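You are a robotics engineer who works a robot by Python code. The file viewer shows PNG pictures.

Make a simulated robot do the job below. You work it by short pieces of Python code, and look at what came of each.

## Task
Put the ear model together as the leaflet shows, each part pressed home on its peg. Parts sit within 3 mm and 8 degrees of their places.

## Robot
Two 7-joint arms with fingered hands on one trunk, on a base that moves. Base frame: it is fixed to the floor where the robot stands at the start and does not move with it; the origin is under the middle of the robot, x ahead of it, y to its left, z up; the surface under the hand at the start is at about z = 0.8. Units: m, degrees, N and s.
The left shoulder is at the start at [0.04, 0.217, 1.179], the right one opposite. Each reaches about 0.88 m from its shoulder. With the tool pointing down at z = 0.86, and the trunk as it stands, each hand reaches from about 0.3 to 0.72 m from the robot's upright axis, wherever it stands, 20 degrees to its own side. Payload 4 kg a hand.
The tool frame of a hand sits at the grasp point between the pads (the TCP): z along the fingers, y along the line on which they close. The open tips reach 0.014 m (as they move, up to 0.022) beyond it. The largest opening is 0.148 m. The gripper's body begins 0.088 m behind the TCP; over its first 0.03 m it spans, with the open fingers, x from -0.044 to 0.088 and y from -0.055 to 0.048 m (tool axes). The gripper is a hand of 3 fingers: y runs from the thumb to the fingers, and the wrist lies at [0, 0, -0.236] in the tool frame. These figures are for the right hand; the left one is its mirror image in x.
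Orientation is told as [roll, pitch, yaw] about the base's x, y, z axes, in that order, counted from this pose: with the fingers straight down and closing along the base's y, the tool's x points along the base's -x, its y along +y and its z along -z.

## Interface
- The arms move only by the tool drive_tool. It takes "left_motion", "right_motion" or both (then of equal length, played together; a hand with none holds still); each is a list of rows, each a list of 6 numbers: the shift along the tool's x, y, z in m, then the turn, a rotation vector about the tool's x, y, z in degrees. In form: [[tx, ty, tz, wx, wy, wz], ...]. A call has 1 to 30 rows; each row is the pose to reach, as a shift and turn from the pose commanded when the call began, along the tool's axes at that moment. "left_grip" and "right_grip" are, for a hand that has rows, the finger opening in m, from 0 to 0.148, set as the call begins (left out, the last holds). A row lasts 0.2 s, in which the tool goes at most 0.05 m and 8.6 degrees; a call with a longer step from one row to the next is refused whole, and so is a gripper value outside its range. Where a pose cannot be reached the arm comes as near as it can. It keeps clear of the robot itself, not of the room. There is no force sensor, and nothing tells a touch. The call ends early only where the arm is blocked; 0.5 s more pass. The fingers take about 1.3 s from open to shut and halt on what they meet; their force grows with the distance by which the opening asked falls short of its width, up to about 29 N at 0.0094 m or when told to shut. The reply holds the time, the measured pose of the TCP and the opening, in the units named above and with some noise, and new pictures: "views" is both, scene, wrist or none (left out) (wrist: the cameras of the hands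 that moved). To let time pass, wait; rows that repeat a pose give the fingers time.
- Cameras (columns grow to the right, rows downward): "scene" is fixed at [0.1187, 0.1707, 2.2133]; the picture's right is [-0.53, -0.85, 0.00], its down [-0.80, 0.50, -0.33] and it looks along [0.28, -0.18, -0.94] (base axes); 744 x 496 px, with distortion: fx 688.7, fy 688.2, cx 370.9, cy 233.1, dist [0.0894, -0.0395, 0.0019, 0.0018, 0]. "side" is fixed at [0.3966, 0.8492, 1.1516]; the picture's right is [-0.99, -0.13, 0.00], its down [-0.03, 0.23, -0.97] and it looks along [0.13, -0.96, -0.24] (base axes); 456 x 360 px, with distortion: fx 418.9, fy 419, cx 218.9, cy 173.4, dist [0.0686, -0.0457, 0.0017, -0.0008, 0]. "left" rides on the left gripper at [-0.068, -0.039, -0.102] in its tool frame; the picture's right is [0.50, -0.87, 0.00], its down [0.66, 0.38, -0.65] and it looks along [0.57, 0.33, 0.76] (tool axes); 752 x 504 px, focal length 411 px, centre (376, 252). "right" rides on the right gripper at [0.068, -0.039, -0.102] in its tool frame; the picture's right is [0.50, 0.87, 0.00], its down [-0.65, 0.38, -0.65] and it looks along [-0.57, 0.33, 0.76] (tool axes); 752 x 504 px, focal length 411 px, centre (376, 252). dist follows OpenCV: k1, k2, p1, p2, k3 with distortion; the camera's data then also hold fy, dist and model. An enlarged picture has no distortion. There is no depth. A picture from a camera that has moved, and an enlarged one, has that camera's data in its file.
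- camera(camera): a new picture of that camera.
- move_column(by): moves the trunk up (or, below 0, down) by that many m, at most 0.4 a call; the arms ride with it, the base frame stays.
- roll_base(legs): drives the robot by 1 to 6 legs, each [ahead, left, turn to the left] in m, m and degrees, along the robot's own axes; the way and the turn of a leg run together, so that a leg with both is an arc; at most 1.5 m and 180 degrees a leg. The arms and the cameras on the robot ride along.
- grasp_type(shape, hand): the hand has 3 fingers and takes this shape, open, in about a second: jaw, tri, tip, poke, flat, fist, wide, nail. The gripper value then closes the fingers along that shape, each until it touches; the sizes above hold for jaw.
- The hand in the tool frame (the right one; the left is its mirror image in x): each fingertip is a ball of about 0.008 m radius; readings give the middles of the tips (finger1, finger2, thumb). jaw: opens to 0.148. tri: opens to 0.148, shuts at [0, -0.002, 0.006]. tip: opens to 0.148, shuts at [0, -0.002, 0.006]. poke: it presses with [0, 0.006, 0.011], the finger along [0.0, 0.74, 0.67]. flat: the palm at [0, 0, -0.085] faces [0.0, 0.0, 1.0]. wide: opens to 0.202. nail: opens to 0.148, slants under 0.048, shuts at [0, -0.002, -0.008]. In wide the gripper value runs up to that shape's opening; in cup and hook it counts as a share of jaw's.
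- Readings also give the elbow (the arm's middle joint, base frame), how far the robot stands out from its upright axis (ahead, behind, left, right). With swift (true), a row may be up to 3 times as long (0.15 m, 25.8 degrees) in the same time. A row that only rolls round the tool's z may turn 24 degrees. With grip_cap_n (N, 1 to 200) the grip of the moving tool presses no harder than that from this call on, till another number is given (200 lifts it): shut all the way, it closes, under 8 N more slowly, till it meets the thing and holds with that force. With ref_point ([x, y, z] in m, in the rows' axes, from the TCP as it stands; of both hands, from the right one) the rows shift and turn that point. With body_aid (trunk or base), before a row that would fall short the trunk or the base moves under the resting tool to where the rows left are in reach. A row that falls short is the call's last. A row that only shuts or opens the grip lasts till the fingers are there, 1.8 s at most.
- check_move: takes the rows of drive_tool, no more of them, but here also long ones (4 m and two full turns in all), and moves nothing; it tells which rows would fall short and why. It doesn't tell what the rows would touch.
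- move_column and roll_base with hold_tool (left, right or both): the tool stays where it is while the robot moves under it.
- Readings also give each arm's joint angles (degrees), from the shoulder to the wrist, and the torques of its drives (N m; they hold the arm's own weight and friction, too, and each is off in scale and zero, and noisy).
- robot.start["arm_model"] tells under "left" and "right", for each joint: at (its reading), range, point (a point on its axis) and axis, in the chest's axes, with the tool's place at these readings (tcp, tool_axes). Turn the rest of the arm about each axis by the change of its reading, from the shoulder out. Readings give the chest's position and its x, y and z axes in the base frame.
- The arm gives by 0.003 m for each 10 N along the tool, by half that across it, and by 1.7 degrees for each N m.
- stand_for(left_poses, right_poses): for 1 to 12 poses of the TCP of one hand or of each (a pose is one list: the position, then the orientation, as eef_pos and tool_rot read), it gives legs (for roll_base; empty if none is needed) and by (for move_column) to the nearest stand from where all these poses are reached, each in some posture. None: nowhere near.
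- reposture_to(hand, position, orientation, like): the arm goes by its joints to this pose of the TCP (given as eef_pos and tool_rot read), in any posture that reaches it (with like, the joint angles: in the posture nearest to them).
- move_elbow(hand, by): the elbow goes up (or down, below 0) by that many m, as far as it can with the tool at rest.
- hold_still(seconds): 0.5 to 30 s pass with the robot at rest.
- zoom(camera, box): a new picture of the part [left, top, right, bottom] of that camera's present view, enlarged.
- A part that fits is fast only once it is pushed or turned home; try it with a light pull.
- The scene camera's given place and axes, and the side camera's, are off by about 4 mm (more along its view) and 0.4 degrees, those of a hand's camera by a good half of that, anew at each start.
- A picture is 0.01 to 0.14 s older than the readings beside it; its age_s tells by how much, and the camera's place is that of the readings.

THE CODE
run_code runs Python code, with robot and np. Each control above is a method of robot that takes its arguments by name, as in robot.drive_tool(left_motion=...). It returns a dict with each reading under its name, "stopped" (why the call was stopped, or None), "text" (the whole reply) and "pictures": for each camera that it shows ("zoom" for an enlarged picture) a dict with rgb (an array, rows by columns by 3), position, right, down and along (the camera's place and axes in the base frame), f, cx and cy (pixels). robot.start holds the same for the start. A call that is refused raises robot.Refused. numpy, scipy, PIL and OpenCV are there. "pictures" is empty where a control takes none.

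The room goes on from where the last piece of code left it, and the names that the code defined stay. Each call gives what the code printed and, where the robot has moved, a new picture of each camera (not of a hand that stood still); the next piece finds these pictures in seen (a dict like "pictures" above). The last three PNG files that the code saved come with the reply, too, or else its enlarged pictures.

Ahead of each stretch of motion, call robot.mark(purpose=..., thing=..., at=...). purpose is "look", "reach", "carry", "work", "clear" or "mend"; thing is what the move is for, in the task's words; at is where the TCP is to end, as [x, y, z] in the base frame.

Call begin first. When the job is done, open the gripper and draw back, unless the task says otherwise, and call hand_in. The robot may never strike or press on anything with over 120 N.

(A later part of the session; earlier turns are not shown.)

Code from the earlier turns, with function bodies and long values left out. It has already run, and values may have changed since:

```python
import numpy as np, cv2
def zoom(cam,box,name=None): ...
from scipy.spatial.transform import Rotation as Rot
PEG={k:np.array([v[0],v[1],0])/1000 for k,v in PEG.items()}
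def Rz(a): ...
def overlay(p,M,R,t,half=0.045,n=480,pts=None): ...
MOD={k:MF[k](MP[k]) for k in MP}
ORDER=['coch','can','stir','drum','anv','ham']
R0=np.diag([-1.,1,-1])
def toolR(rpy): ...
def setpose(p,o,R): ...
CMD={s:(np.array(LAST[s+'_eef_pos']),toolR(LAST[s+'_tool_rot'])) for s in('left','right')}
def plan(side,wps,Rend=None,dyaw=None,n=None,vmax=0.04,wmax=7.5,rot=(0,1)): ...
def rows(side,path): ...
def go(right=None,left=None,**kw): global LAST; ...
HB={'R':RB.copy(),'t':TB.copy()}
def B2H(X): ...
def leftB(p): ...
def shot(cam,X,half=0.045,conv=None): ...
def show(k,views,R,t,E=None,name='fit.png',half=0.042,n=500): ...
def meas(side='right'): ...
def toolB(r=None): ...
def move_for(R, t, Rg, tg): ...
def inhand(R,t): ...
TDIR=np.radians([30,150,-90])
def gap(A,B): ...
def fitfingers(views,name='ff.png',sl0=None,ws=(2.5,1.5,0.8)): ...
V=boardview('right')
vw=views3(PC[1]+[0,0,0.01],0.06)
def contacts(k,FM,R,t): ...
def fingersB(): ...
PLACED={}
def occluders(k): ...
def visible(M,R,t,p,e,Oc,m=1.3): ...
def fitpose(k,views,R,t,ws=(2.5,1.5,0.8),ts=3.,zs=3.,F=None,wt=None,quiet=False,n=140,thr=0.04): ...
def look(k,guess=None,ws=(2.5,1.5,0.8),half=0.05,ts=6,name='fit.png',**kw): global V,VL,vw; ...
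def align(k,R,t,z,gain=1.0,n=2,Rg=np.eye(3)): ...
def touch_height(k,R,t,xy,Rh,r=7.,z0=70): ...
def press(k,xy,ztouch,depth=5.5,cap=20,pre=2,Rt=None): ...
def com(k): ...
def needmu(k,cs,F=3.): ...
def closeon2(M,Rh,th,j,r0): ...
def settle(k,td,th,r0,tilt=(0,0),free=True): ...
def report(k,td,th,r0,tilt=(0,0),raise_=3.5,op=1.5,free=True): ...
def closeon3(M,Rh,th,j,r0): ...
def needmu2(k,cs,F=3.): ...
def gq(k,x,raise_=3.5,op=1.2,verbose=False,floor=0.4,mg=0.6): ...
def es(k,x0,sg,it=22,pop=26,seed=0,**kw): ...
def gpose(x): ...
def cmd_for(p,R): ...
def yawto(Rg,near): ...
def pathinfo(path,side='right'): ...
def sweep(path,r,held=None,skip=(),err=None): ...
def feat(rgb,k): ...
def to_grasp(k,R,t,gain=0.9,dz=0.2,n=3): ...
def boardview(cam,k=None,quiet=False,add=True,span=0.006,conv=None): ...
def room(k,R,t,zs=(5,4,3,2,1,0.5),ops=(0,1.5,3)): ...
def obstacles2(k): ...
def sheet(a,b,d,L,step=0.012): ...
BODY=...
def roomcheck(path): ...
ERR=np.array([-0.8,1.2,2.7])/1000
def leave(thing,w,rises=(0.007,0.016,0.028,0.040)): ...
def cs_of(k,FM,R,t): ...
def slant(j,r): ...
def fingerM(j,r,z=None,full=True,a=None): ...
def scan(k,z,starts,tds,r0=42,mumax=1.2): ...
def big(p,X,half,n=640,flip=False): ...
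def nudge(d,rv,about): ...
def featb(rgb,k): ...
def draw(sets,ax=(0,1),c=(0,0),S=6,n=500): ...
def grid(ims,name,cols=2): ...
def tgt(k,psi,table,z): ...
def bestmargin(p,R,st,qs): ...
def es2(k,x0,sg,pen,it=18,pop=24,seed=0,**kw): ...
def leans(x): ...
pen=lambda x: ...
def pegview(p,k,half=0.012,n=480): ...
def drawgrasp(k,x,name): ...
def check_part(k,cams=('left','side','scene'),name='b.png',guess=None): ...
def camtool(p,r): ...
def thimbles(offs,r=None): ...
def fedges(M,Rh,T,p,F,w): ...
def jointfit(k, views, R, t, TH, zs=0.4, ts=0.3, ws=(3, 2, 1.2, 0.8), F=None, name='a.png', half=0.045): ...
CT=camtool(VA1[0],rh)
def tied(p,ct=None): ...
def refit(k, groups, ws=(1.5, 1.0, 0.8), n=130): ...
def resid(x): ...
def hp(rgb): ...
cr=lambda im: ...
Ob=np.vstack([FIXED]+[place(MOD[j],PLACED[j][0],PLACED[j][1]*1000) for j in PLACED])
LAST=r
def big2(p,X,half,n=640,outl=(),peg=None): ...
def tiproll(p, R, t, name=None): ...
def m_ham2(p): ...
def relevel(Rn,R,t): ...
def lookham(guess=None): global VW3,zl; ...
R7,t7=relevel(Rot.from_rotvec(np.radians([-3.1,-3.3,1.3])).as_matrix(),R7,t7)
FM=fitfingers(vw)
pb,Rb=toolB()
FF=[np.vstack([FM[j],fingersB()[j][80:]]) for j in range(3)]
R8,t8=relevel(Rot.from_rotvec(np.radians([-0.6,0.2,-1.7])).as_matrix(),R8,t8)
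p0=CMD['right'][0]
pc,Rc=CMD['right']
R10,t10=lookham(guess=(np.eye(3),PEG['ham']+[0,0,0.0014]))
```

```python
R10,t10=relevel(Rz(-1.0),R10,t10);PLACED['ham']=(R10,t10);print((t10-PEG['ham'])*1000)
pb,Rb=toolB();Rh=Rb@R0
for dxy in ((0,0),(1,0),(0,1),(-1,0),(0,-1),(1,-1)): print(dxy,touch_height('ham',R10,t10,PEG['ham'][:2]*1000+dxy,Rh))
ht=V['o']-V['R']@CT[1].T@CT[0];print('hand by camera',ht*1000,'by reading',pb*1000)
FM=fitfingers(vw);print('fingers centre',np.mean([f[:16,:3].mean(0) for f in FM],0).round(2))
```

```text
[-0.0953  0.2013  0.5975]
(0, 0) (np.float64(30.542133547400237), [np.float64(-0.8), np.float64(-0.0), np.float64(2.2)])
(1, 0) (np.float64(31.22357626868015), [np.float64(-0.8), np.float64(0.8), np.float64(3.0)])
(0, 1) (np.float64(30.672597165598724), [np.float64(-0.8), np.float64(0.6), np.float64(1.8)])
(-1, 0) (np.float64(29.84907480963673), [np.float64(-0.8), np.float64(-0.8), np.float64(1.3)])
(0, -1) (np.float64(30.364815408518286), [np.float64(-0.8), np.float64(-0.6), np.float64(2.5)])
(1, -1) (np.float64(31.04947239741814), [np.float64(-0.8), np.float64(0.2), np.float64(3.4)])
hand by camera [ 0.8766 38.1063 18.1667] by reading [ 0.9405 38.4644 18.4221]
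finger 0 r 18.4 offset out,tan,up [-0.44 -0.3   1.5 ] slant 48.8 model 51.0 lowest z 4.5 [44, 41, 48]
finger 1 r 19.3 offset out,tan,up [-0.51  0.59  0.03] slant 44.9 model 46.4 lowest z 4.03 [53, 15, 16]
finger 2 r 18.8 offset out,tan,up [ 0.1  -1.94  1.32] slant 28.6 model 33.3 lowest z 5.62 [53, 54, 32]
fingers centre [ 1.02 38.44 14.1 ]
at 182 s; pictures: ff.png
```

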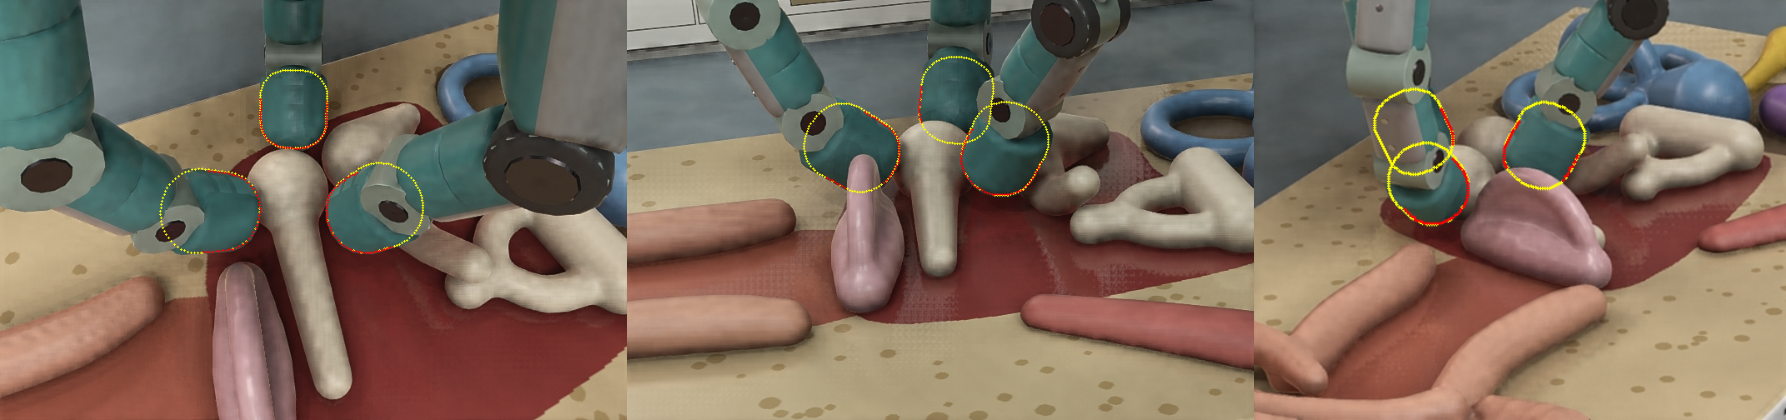

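```python
pc,Rc=CMD['right'];z0=toolB()[0][2]*1000
robot.mark(purpose='work',thing='hammer',at=B2H(PEG['ham']+[-0.001,0,0.030]).tolist())
side_=HB['R']@np.array([-0.0017,0.0015,0])
r=go([(pc+[0,0,0.007],Rc),(pc+side_+[0,0,(35-z0)/1000],Rc)])
pt=pc+side_+[0,0,(29.8-z0)/1000]
r=go([(pt+[0,0,d/1000],Rc) for d in (4.7,2.5,0,-3,-5.5,-7)],right_grip=0.0,grip_cap_n=20)
print(toolB()[0]*1000)
R11,t11=look('ham',guess=(R10,t10),F=featb,ts=1.5,half=0.055)
```

```text
t 182.7 stopped None chest z 1.1806
right pos [0.5585 0.0587 0.8574] rot [0.3, -1.1, -72.8] -cmd mm [-2.6  3.2  3.2] w 0.0206 q [92.1, 6.2, -113.0, 64.8, -103.3, 84.4, -140.9] tau [23.18, 0.45, 6.05, -1.39, 0.01, 0.08, -0.01] elbow [0.4806, -0.1961, 1.1844]
   tips r [18.4 19.8 18.8] z [5.9 6.  6.5] dir [ 28.9 148.4 -93.3]
t 184.8 stopped None chest z 1.1808
right pos [0.5601 0.0587 0.8533] rot [0.5, -1.0, -72.8] -cmd mm [-1.   3.2 11.3] w 0.0 q [91.5, 6.1, -113.1, 64.1, -103.5, 83.9, -141.1] tau [14.76, 0.15, 2.42, -1.07, -0.11, -0.51, -0.04] elbow [0.4783, -0.1972, 1.1791]
   tips r [6.5 5.9 7.1] z [6.  6.3 5.7] dir [ 25.4 147.4 -91.6]
[-2.2518 39.508  31.4225]
ham pos mm [-0.43 40.2   1.07] rpy [ 0.32  0.69 -1.  ] change [-0.03  0.    0.47  0.33  0.68  0.  ] sd [0.13 0.11 0.15 0.27 1.07 0.16] n/med [(115, 0.05), (107, 0.05), (46, 0.06)]
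off peg mm [-0.13  0.2   1.07] in hand [-1.35 -0.77 30.38] turn in hand [-0.8 -0.1  0.4] dots 28
at 185 s; pictures: scene, right, side, fit.png
```

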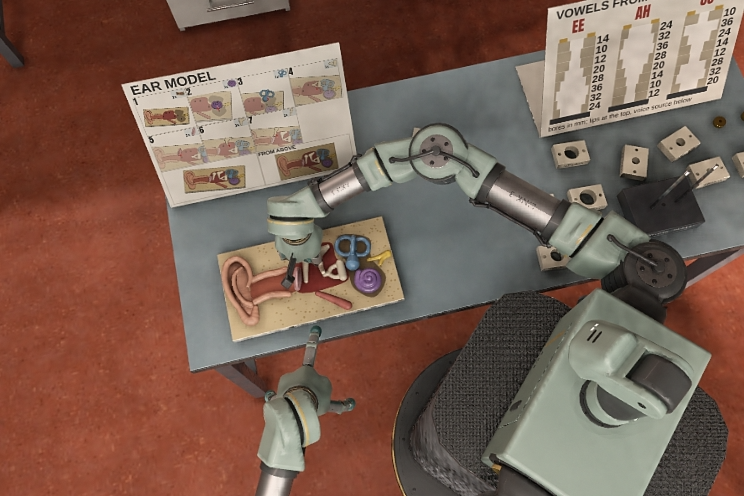

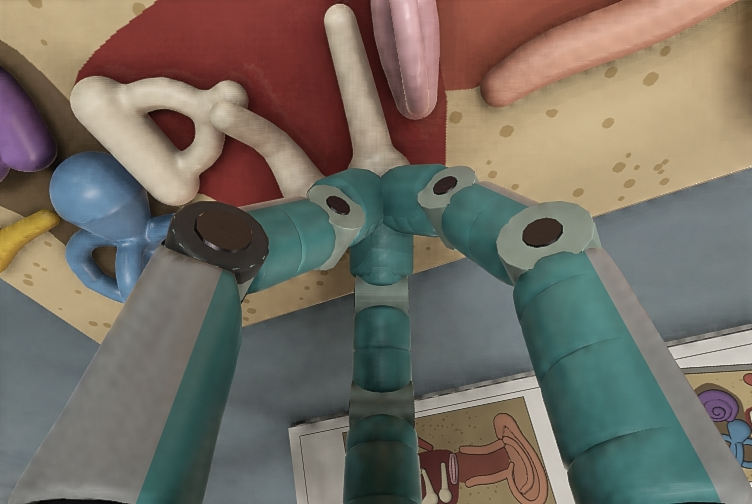

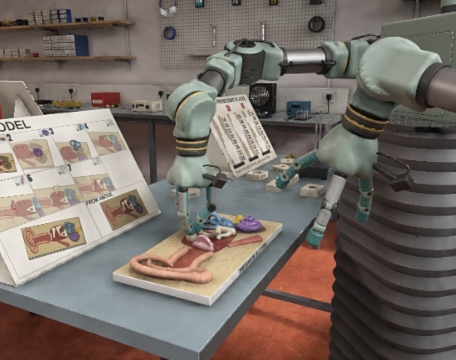

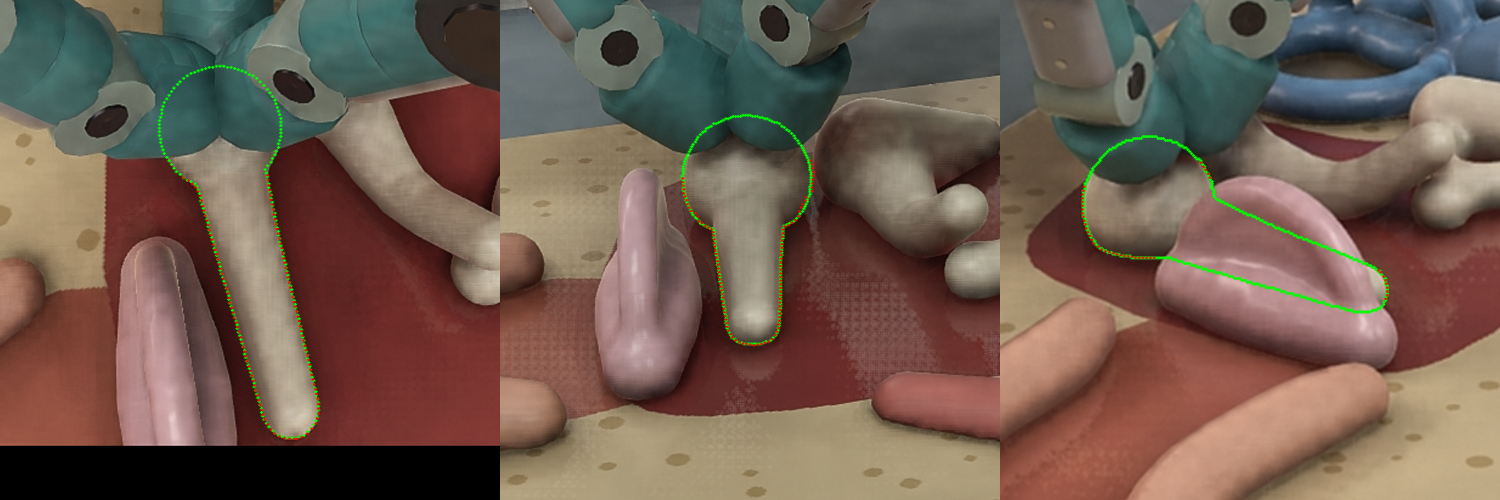

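```python
p0,R_=CMD['right'];pe=np.array([0.52,-0.03,0.975])
robot.mark(purpose='clear',thing='hammer',at=(pe+ERR).tolist())
first=[(p0+[0,0,0.008],R_),(p0+[0,0,0.02],R_)]
keep=CMD['right'];CMD['right']=first[-1]
path=plan('right',[p0+[0,0,0.09],pe],Rend=R_,n=6);CMD['right']=keep
for rr in (20,40,60,82): sweep(path,rr)
roomcheck(path);ck=robot.check_move(right_motion=rows('right',first+path))['text'];print(ck)
lt=np.array(LAST['left_eef_pos'])+np.array(LAST['left_fingertips'])@toolR(LAST['left_tool_rot']).T
print('to left fingertips mm',[int(1000*(np.linalg.norm((BODY[:,:3]@R.T+p)[:,None]-lt[None],axis=-1)-BODY[:,3:]).min()) for p,R in path])
assert 'every row is in reach' in ck
r=go(first)
r=go(path,right_grip=0.09)
```

```text
clearance [24.9, 51.1, 78.9, 99.7, 109.4, 114.2]
clearance [24.1, 50.8, 75.1, 100.0, 112.7, 118.0]
clearance [25.8, 56.2, 75.2, 95.8, 112.6, 118.1]
clearance [31.1, 61.6, 79.8, 95.0, 112.1, 118.7]
room mm [158, 175, 190, 203, 213, 217]
every row is in reach
right fingertips at the last pose, as now bent (base frame): [[0.521, -0.021, 0.973], [0.524, -0.032, 0.973], [0.514, -0.029, 0.973]]
to left fingertips mm [90, 98, 109, 123, 140, 147]
t 185.7 stopped None chest z 1.1808
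right pos [0.5606 0.057  0.8647] rot [0.3, -1.2, -72.9] -cmd mm [-0.5  1.5  2.7] w 0.0 q [93.0, 6.5, -112.9, 65.2, -102.9, 85.0, -141.3] tau [23.01, 0.54, 5.9, -1.58, 0.03, 0.05, -0.05] elbow [0.4777, -0.196, 1.1883]
   tips r [6.5 5.9 5.5] z [6.  6.3 6.4] dir [ 25.4 147.4 -85.8]
t 187.4 stopped None chest z 1.1806
right pos [ 0.5197 -0.0266  0.9775] rot [0.4, -1.1, -72.8] -cmd mm [-0.3  3.4  2.5] w 0.0902 q [108.0, 21.8, -110.9, 94.5, -101.7, 90.7, -132.0] tau [20.38, 1.14, 6.35, -2.14, 0.06, -0.01, 0.01] elbow [0.4913, -0.2976, 1.2799]
   tips r [52.5 53.4 53.2] z [6.1 5.4 5.5] dir [ 29.1 149.7 -89.9]
at 187 s; pictures: scene, right, side
```

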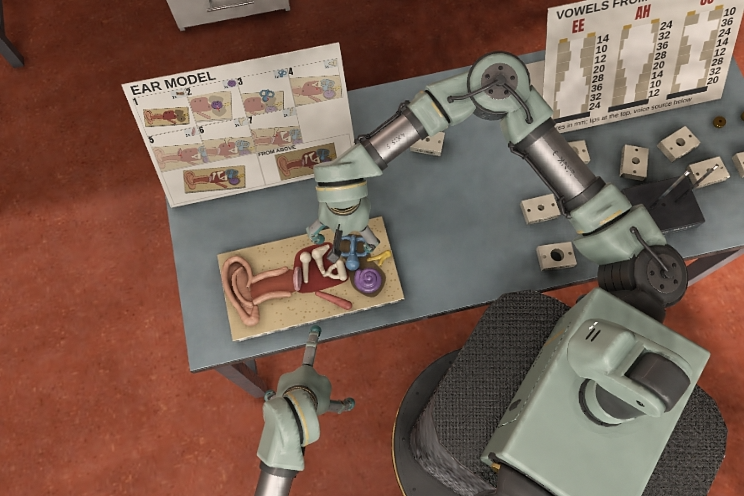

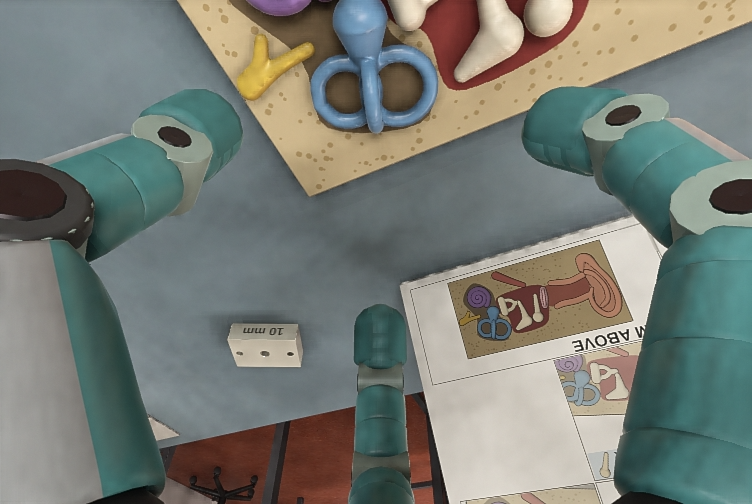

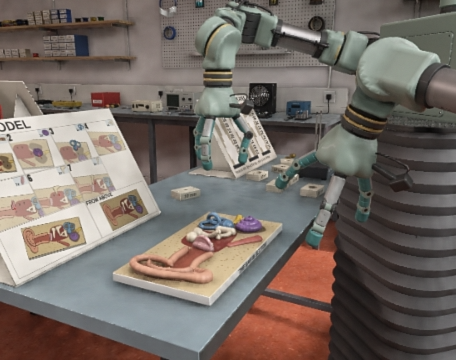

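```python
VL=boardview('left',add=False)
tiles_=[]
for k in ORDER:
    R,t=np.eye(3),PEG[k]+[0,0,0.0008];X=t+MOD[k][:,:3].mean(0)/1000
    cams=('left','side','scene') if k!='can' else ('left','side')
    vs=[shot(c,X,0.05) for c in cams];R,t,E=fitpose(k,vs,R,t,ts=2 if k=='ham' else 6,F=featb if k not in('coch','can') else None,quiet=True)
    print(k,'off peg mm',((t-PEG[k])*1000).round(2),'rpy',Rot.from_matrix(R).as_euler('xyz',degrees=True).round(1),[len(e) for e in E])
    im=overlay(vs[0],MOD[k],R,t,0.045,400,E[0]);tiles_.append(im[::-1,::-1] if vs[0]['down'][2]>0 else im)
grid(tiles_,'a.png',3)
zr=zoom('right',[440,230,640,364]);zb=zoom('scene',[255,212,409,315]);zlf=leftB(shot('left',np.array([0.045,0.005,0.01]),0.065))
grid([np.asarray(zr['rgb'])[::-1,::-1],np.asarray(zb['rgb']),np.asarray(zlf['rgb'])[::-1,::-1] if zlf['down'][2]>0 else zlf['rgb']],'b.png',2)
s0=np.asarray(robot.start['pictures']['scene']['rgb']);s1=np.asarray(robot.camera(camera='scene')['pictures']['scene']['rgb'])
grid([s0,s1,np.clip(np.abs(s0.astype(int)-s1)*3,0,255).astype(np.uint8)],'c.png',2)
```

```text
left dots 90 of 97 res px 0.04 sd [0.04 0.04 0.02] vs model mm [-0.52  0.76 -0.34] deg [-0.06 -0.05  0.02]
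coch off peg mm [-0.3  -0.08  0.7 ] rpy [0.3 0.4 0.7] [175, 189, 154]
can off peg mm [-0.69 -0.25  0.97] rpy [-0.3  0.  -1. ] [121, 114]
stir off peg mm [-0.09  0.02  0.85] rpy [-0.4  0.3  0.1] [168, 146, 166]
drum off peg mm [-0.03 -0.1   0.97] rpy [ 0.   0.7 -1.1] [147, 148, 162]
anv off peg mm [-0.24 -0.08  1.34] rpy [ 0.2  0.3 -0.6] [107, 97, 139]
ham off peg mm [-0.35  0.23  0.83] rpy [ 0.5  2.9 -0.9] [133, 65, 208]
at 187 s; pictures: a.png, b.png, c.png
```

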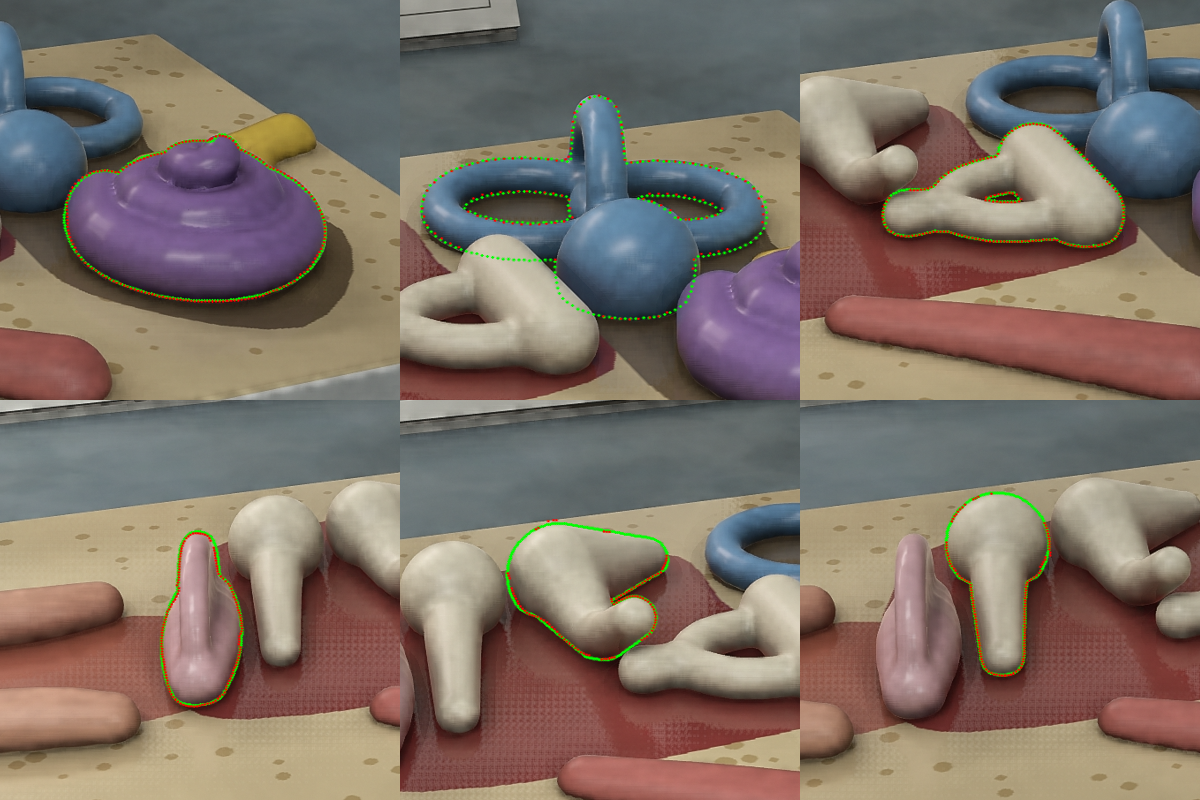

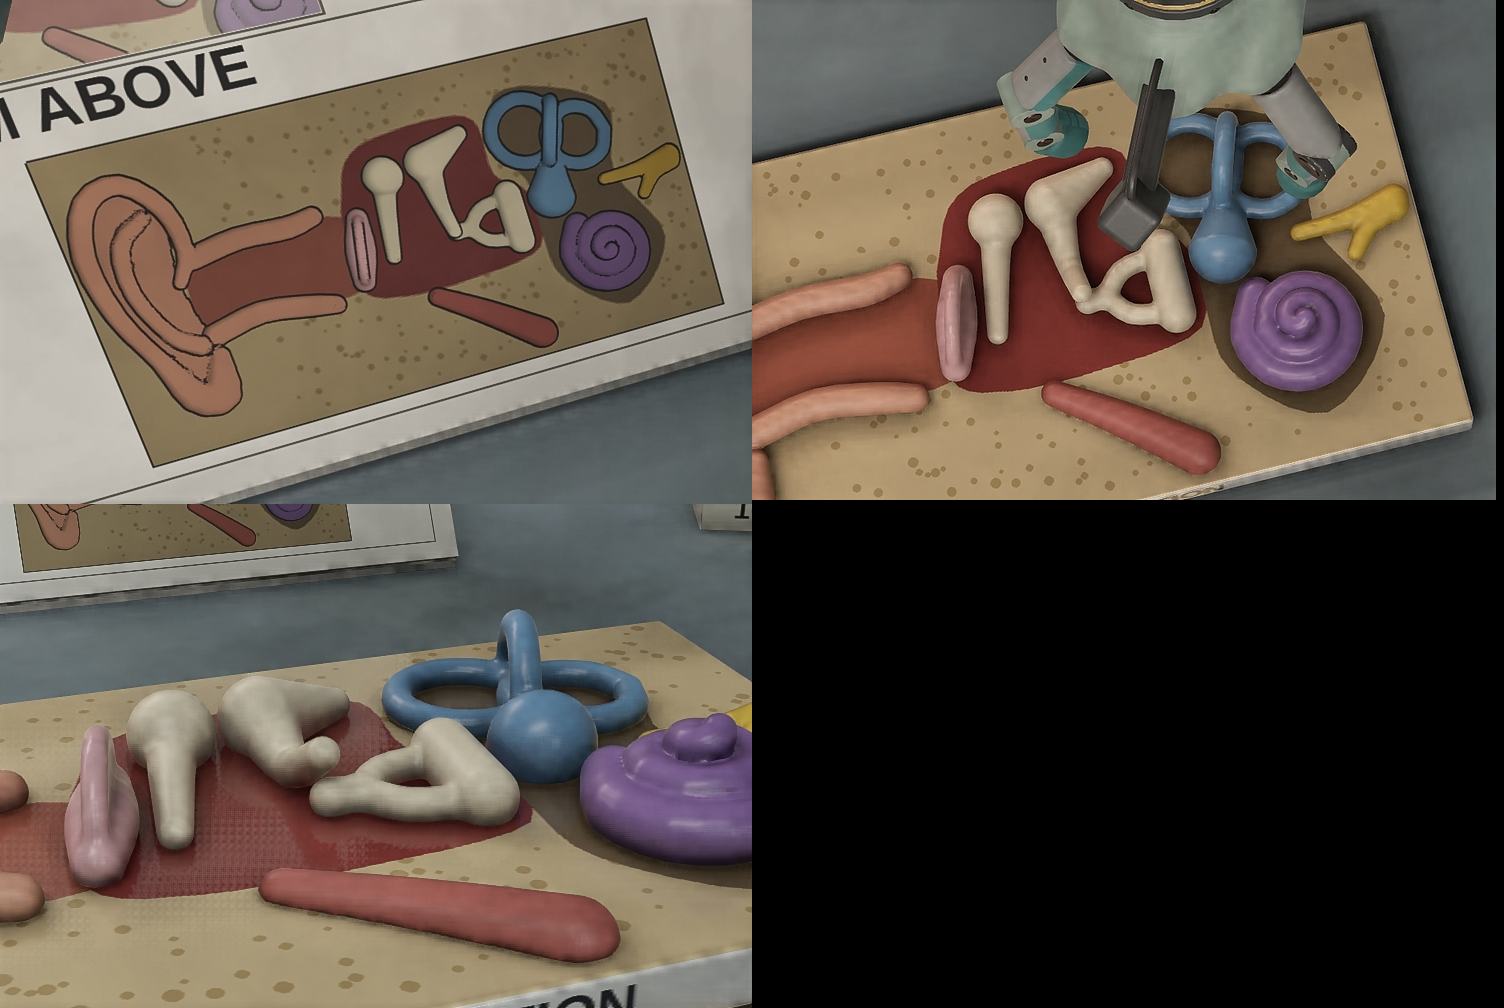

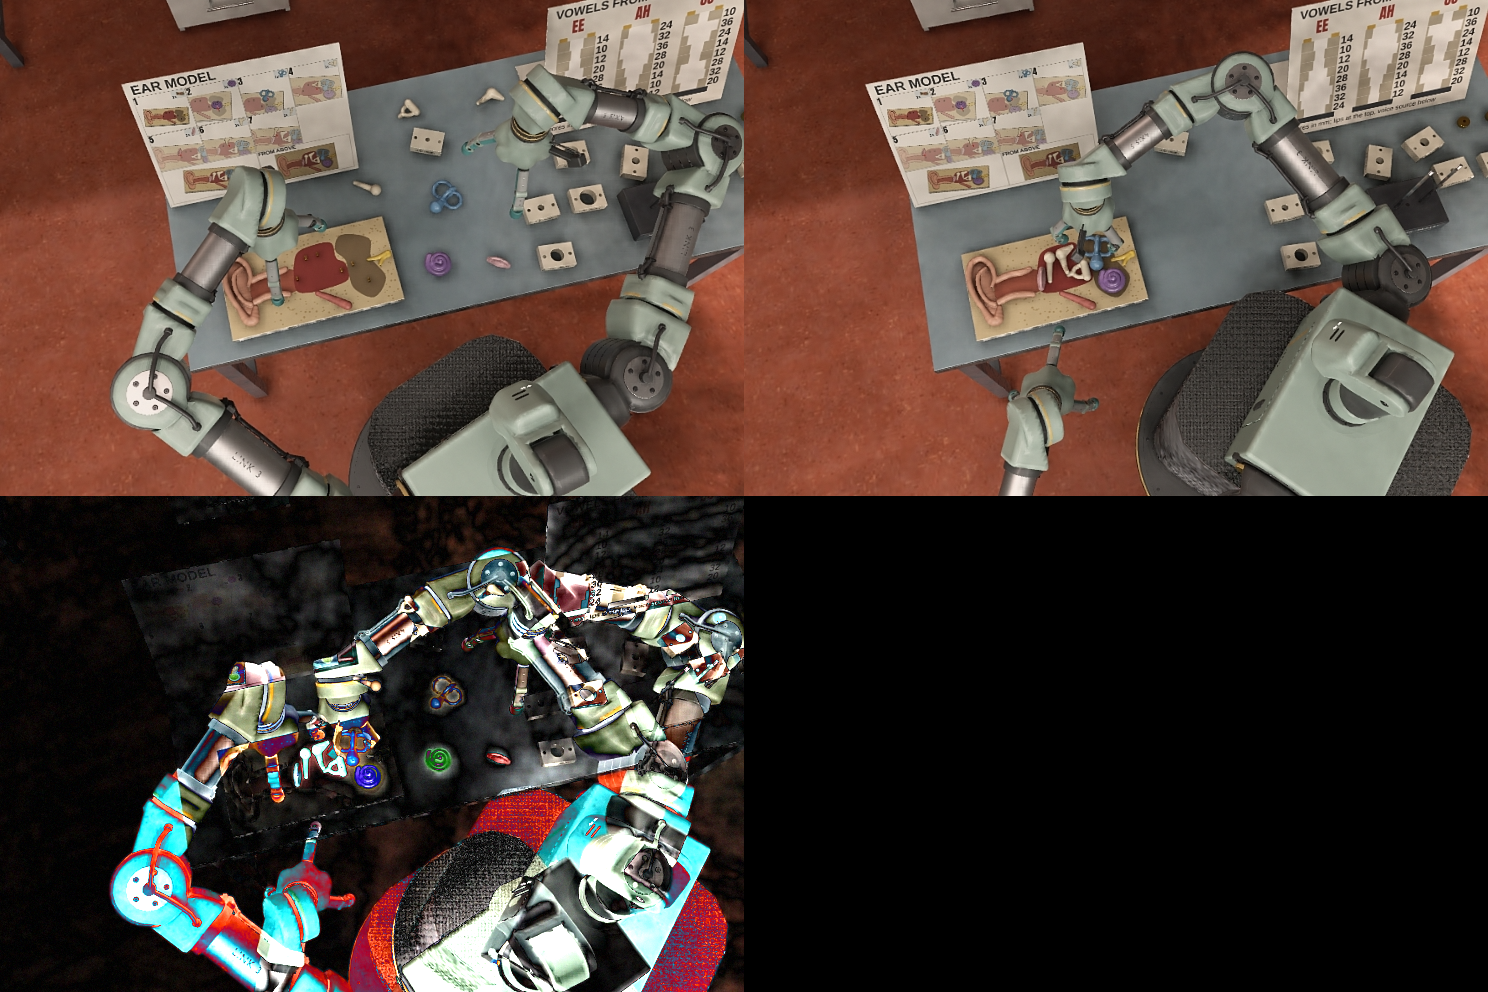

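```python
try:
    V=boardview('right',add=False);X=PEG['anv']+MOD['anv'][:,:3].mean(0)/1000
    vs=[setpose(shot('right',X,0.045),V['o'],V['R']),shot('left',X,0.045),shot('side',X,0.045)]
    R,t,E=fitpose('anv',vs,np.eye(3),PEG['anv']+[0,0,0.0008],ws=(1.0,0.6,0.5),ts=6,F=featb,thr=0.02);show('anv',vs,R,t,E,half=0.04,name='a.png')
except Exception as e: print(e)
zr=zoom('right',[500,268,590,328]);im=np.asarray(zr['rgb'])[::-1,::-1]
Xd=PEG['drum']+[0,0,0.012];zc=shot('scene',Xd,0.01)
a=big2(zc,Xd,0.032,500);b=cv2.resize(im[100:400,230:530],(500,500),interpolation=cv2.INTER_CUBIC)
grid([b,b[::-1,::-1],a,a[::-1,::-1]],'b.png',2)
```

```text
right dots 63 of 63 res px 0.06 sd [0.1  0.14 0.05] vs model mm [ 0.42  0.32 -0.76] deg [-0.04 -0.07  0.04]
anv pos mm [24.98 41.98  1.11] rpy [-0.12  0.16 -0.39] change [-0.32 -0.02  0.31 -0.12  0.16 -0.38] sd [0.07 0.09 0.08 0.14 0.4  0.16] n/med [(144, 0.13), (122, 0.08), (112, 0.21)]
at 187 s; pictures: a.png, b.png
```

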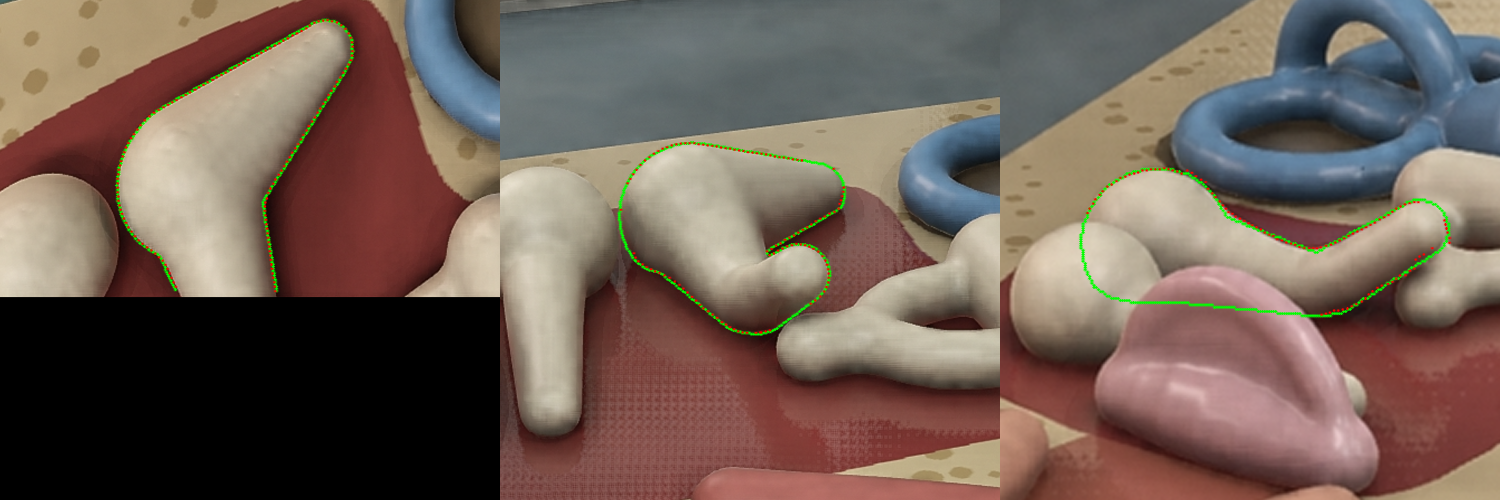

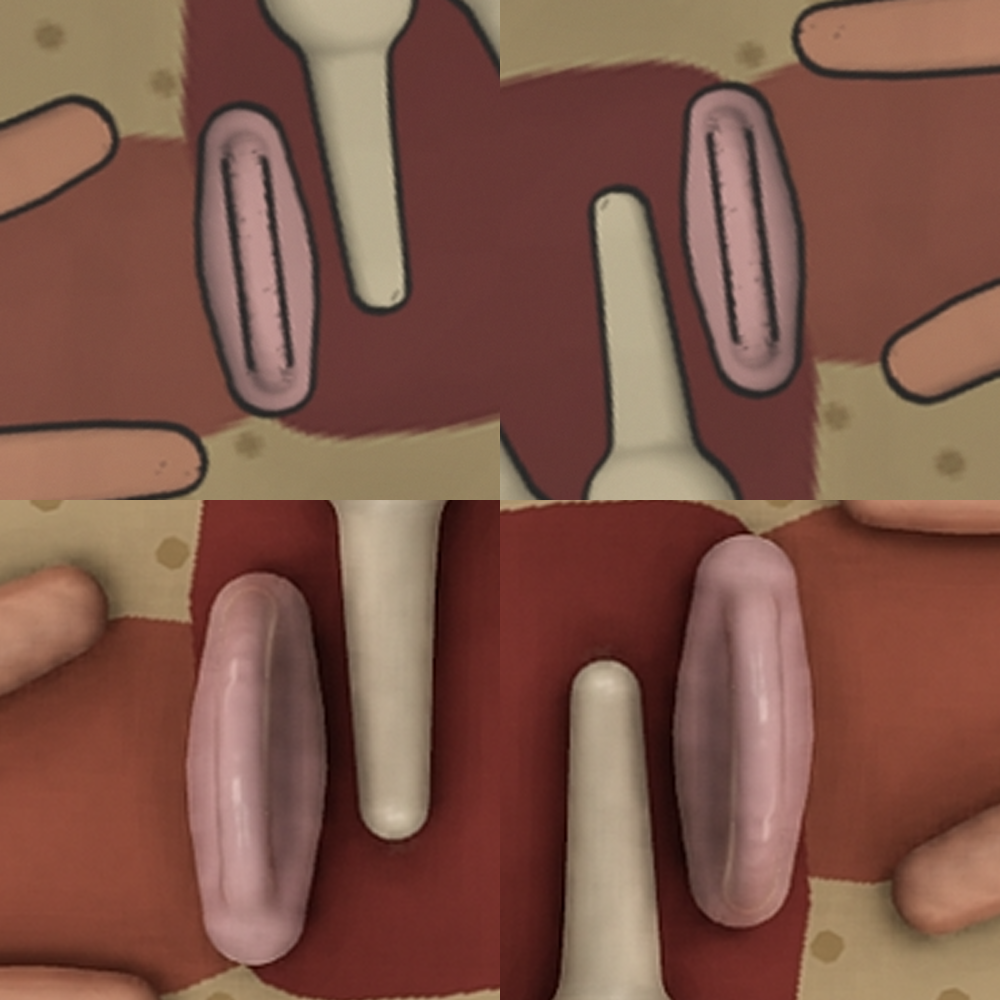

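Request:
hand_in()

```text
Handed in.
```

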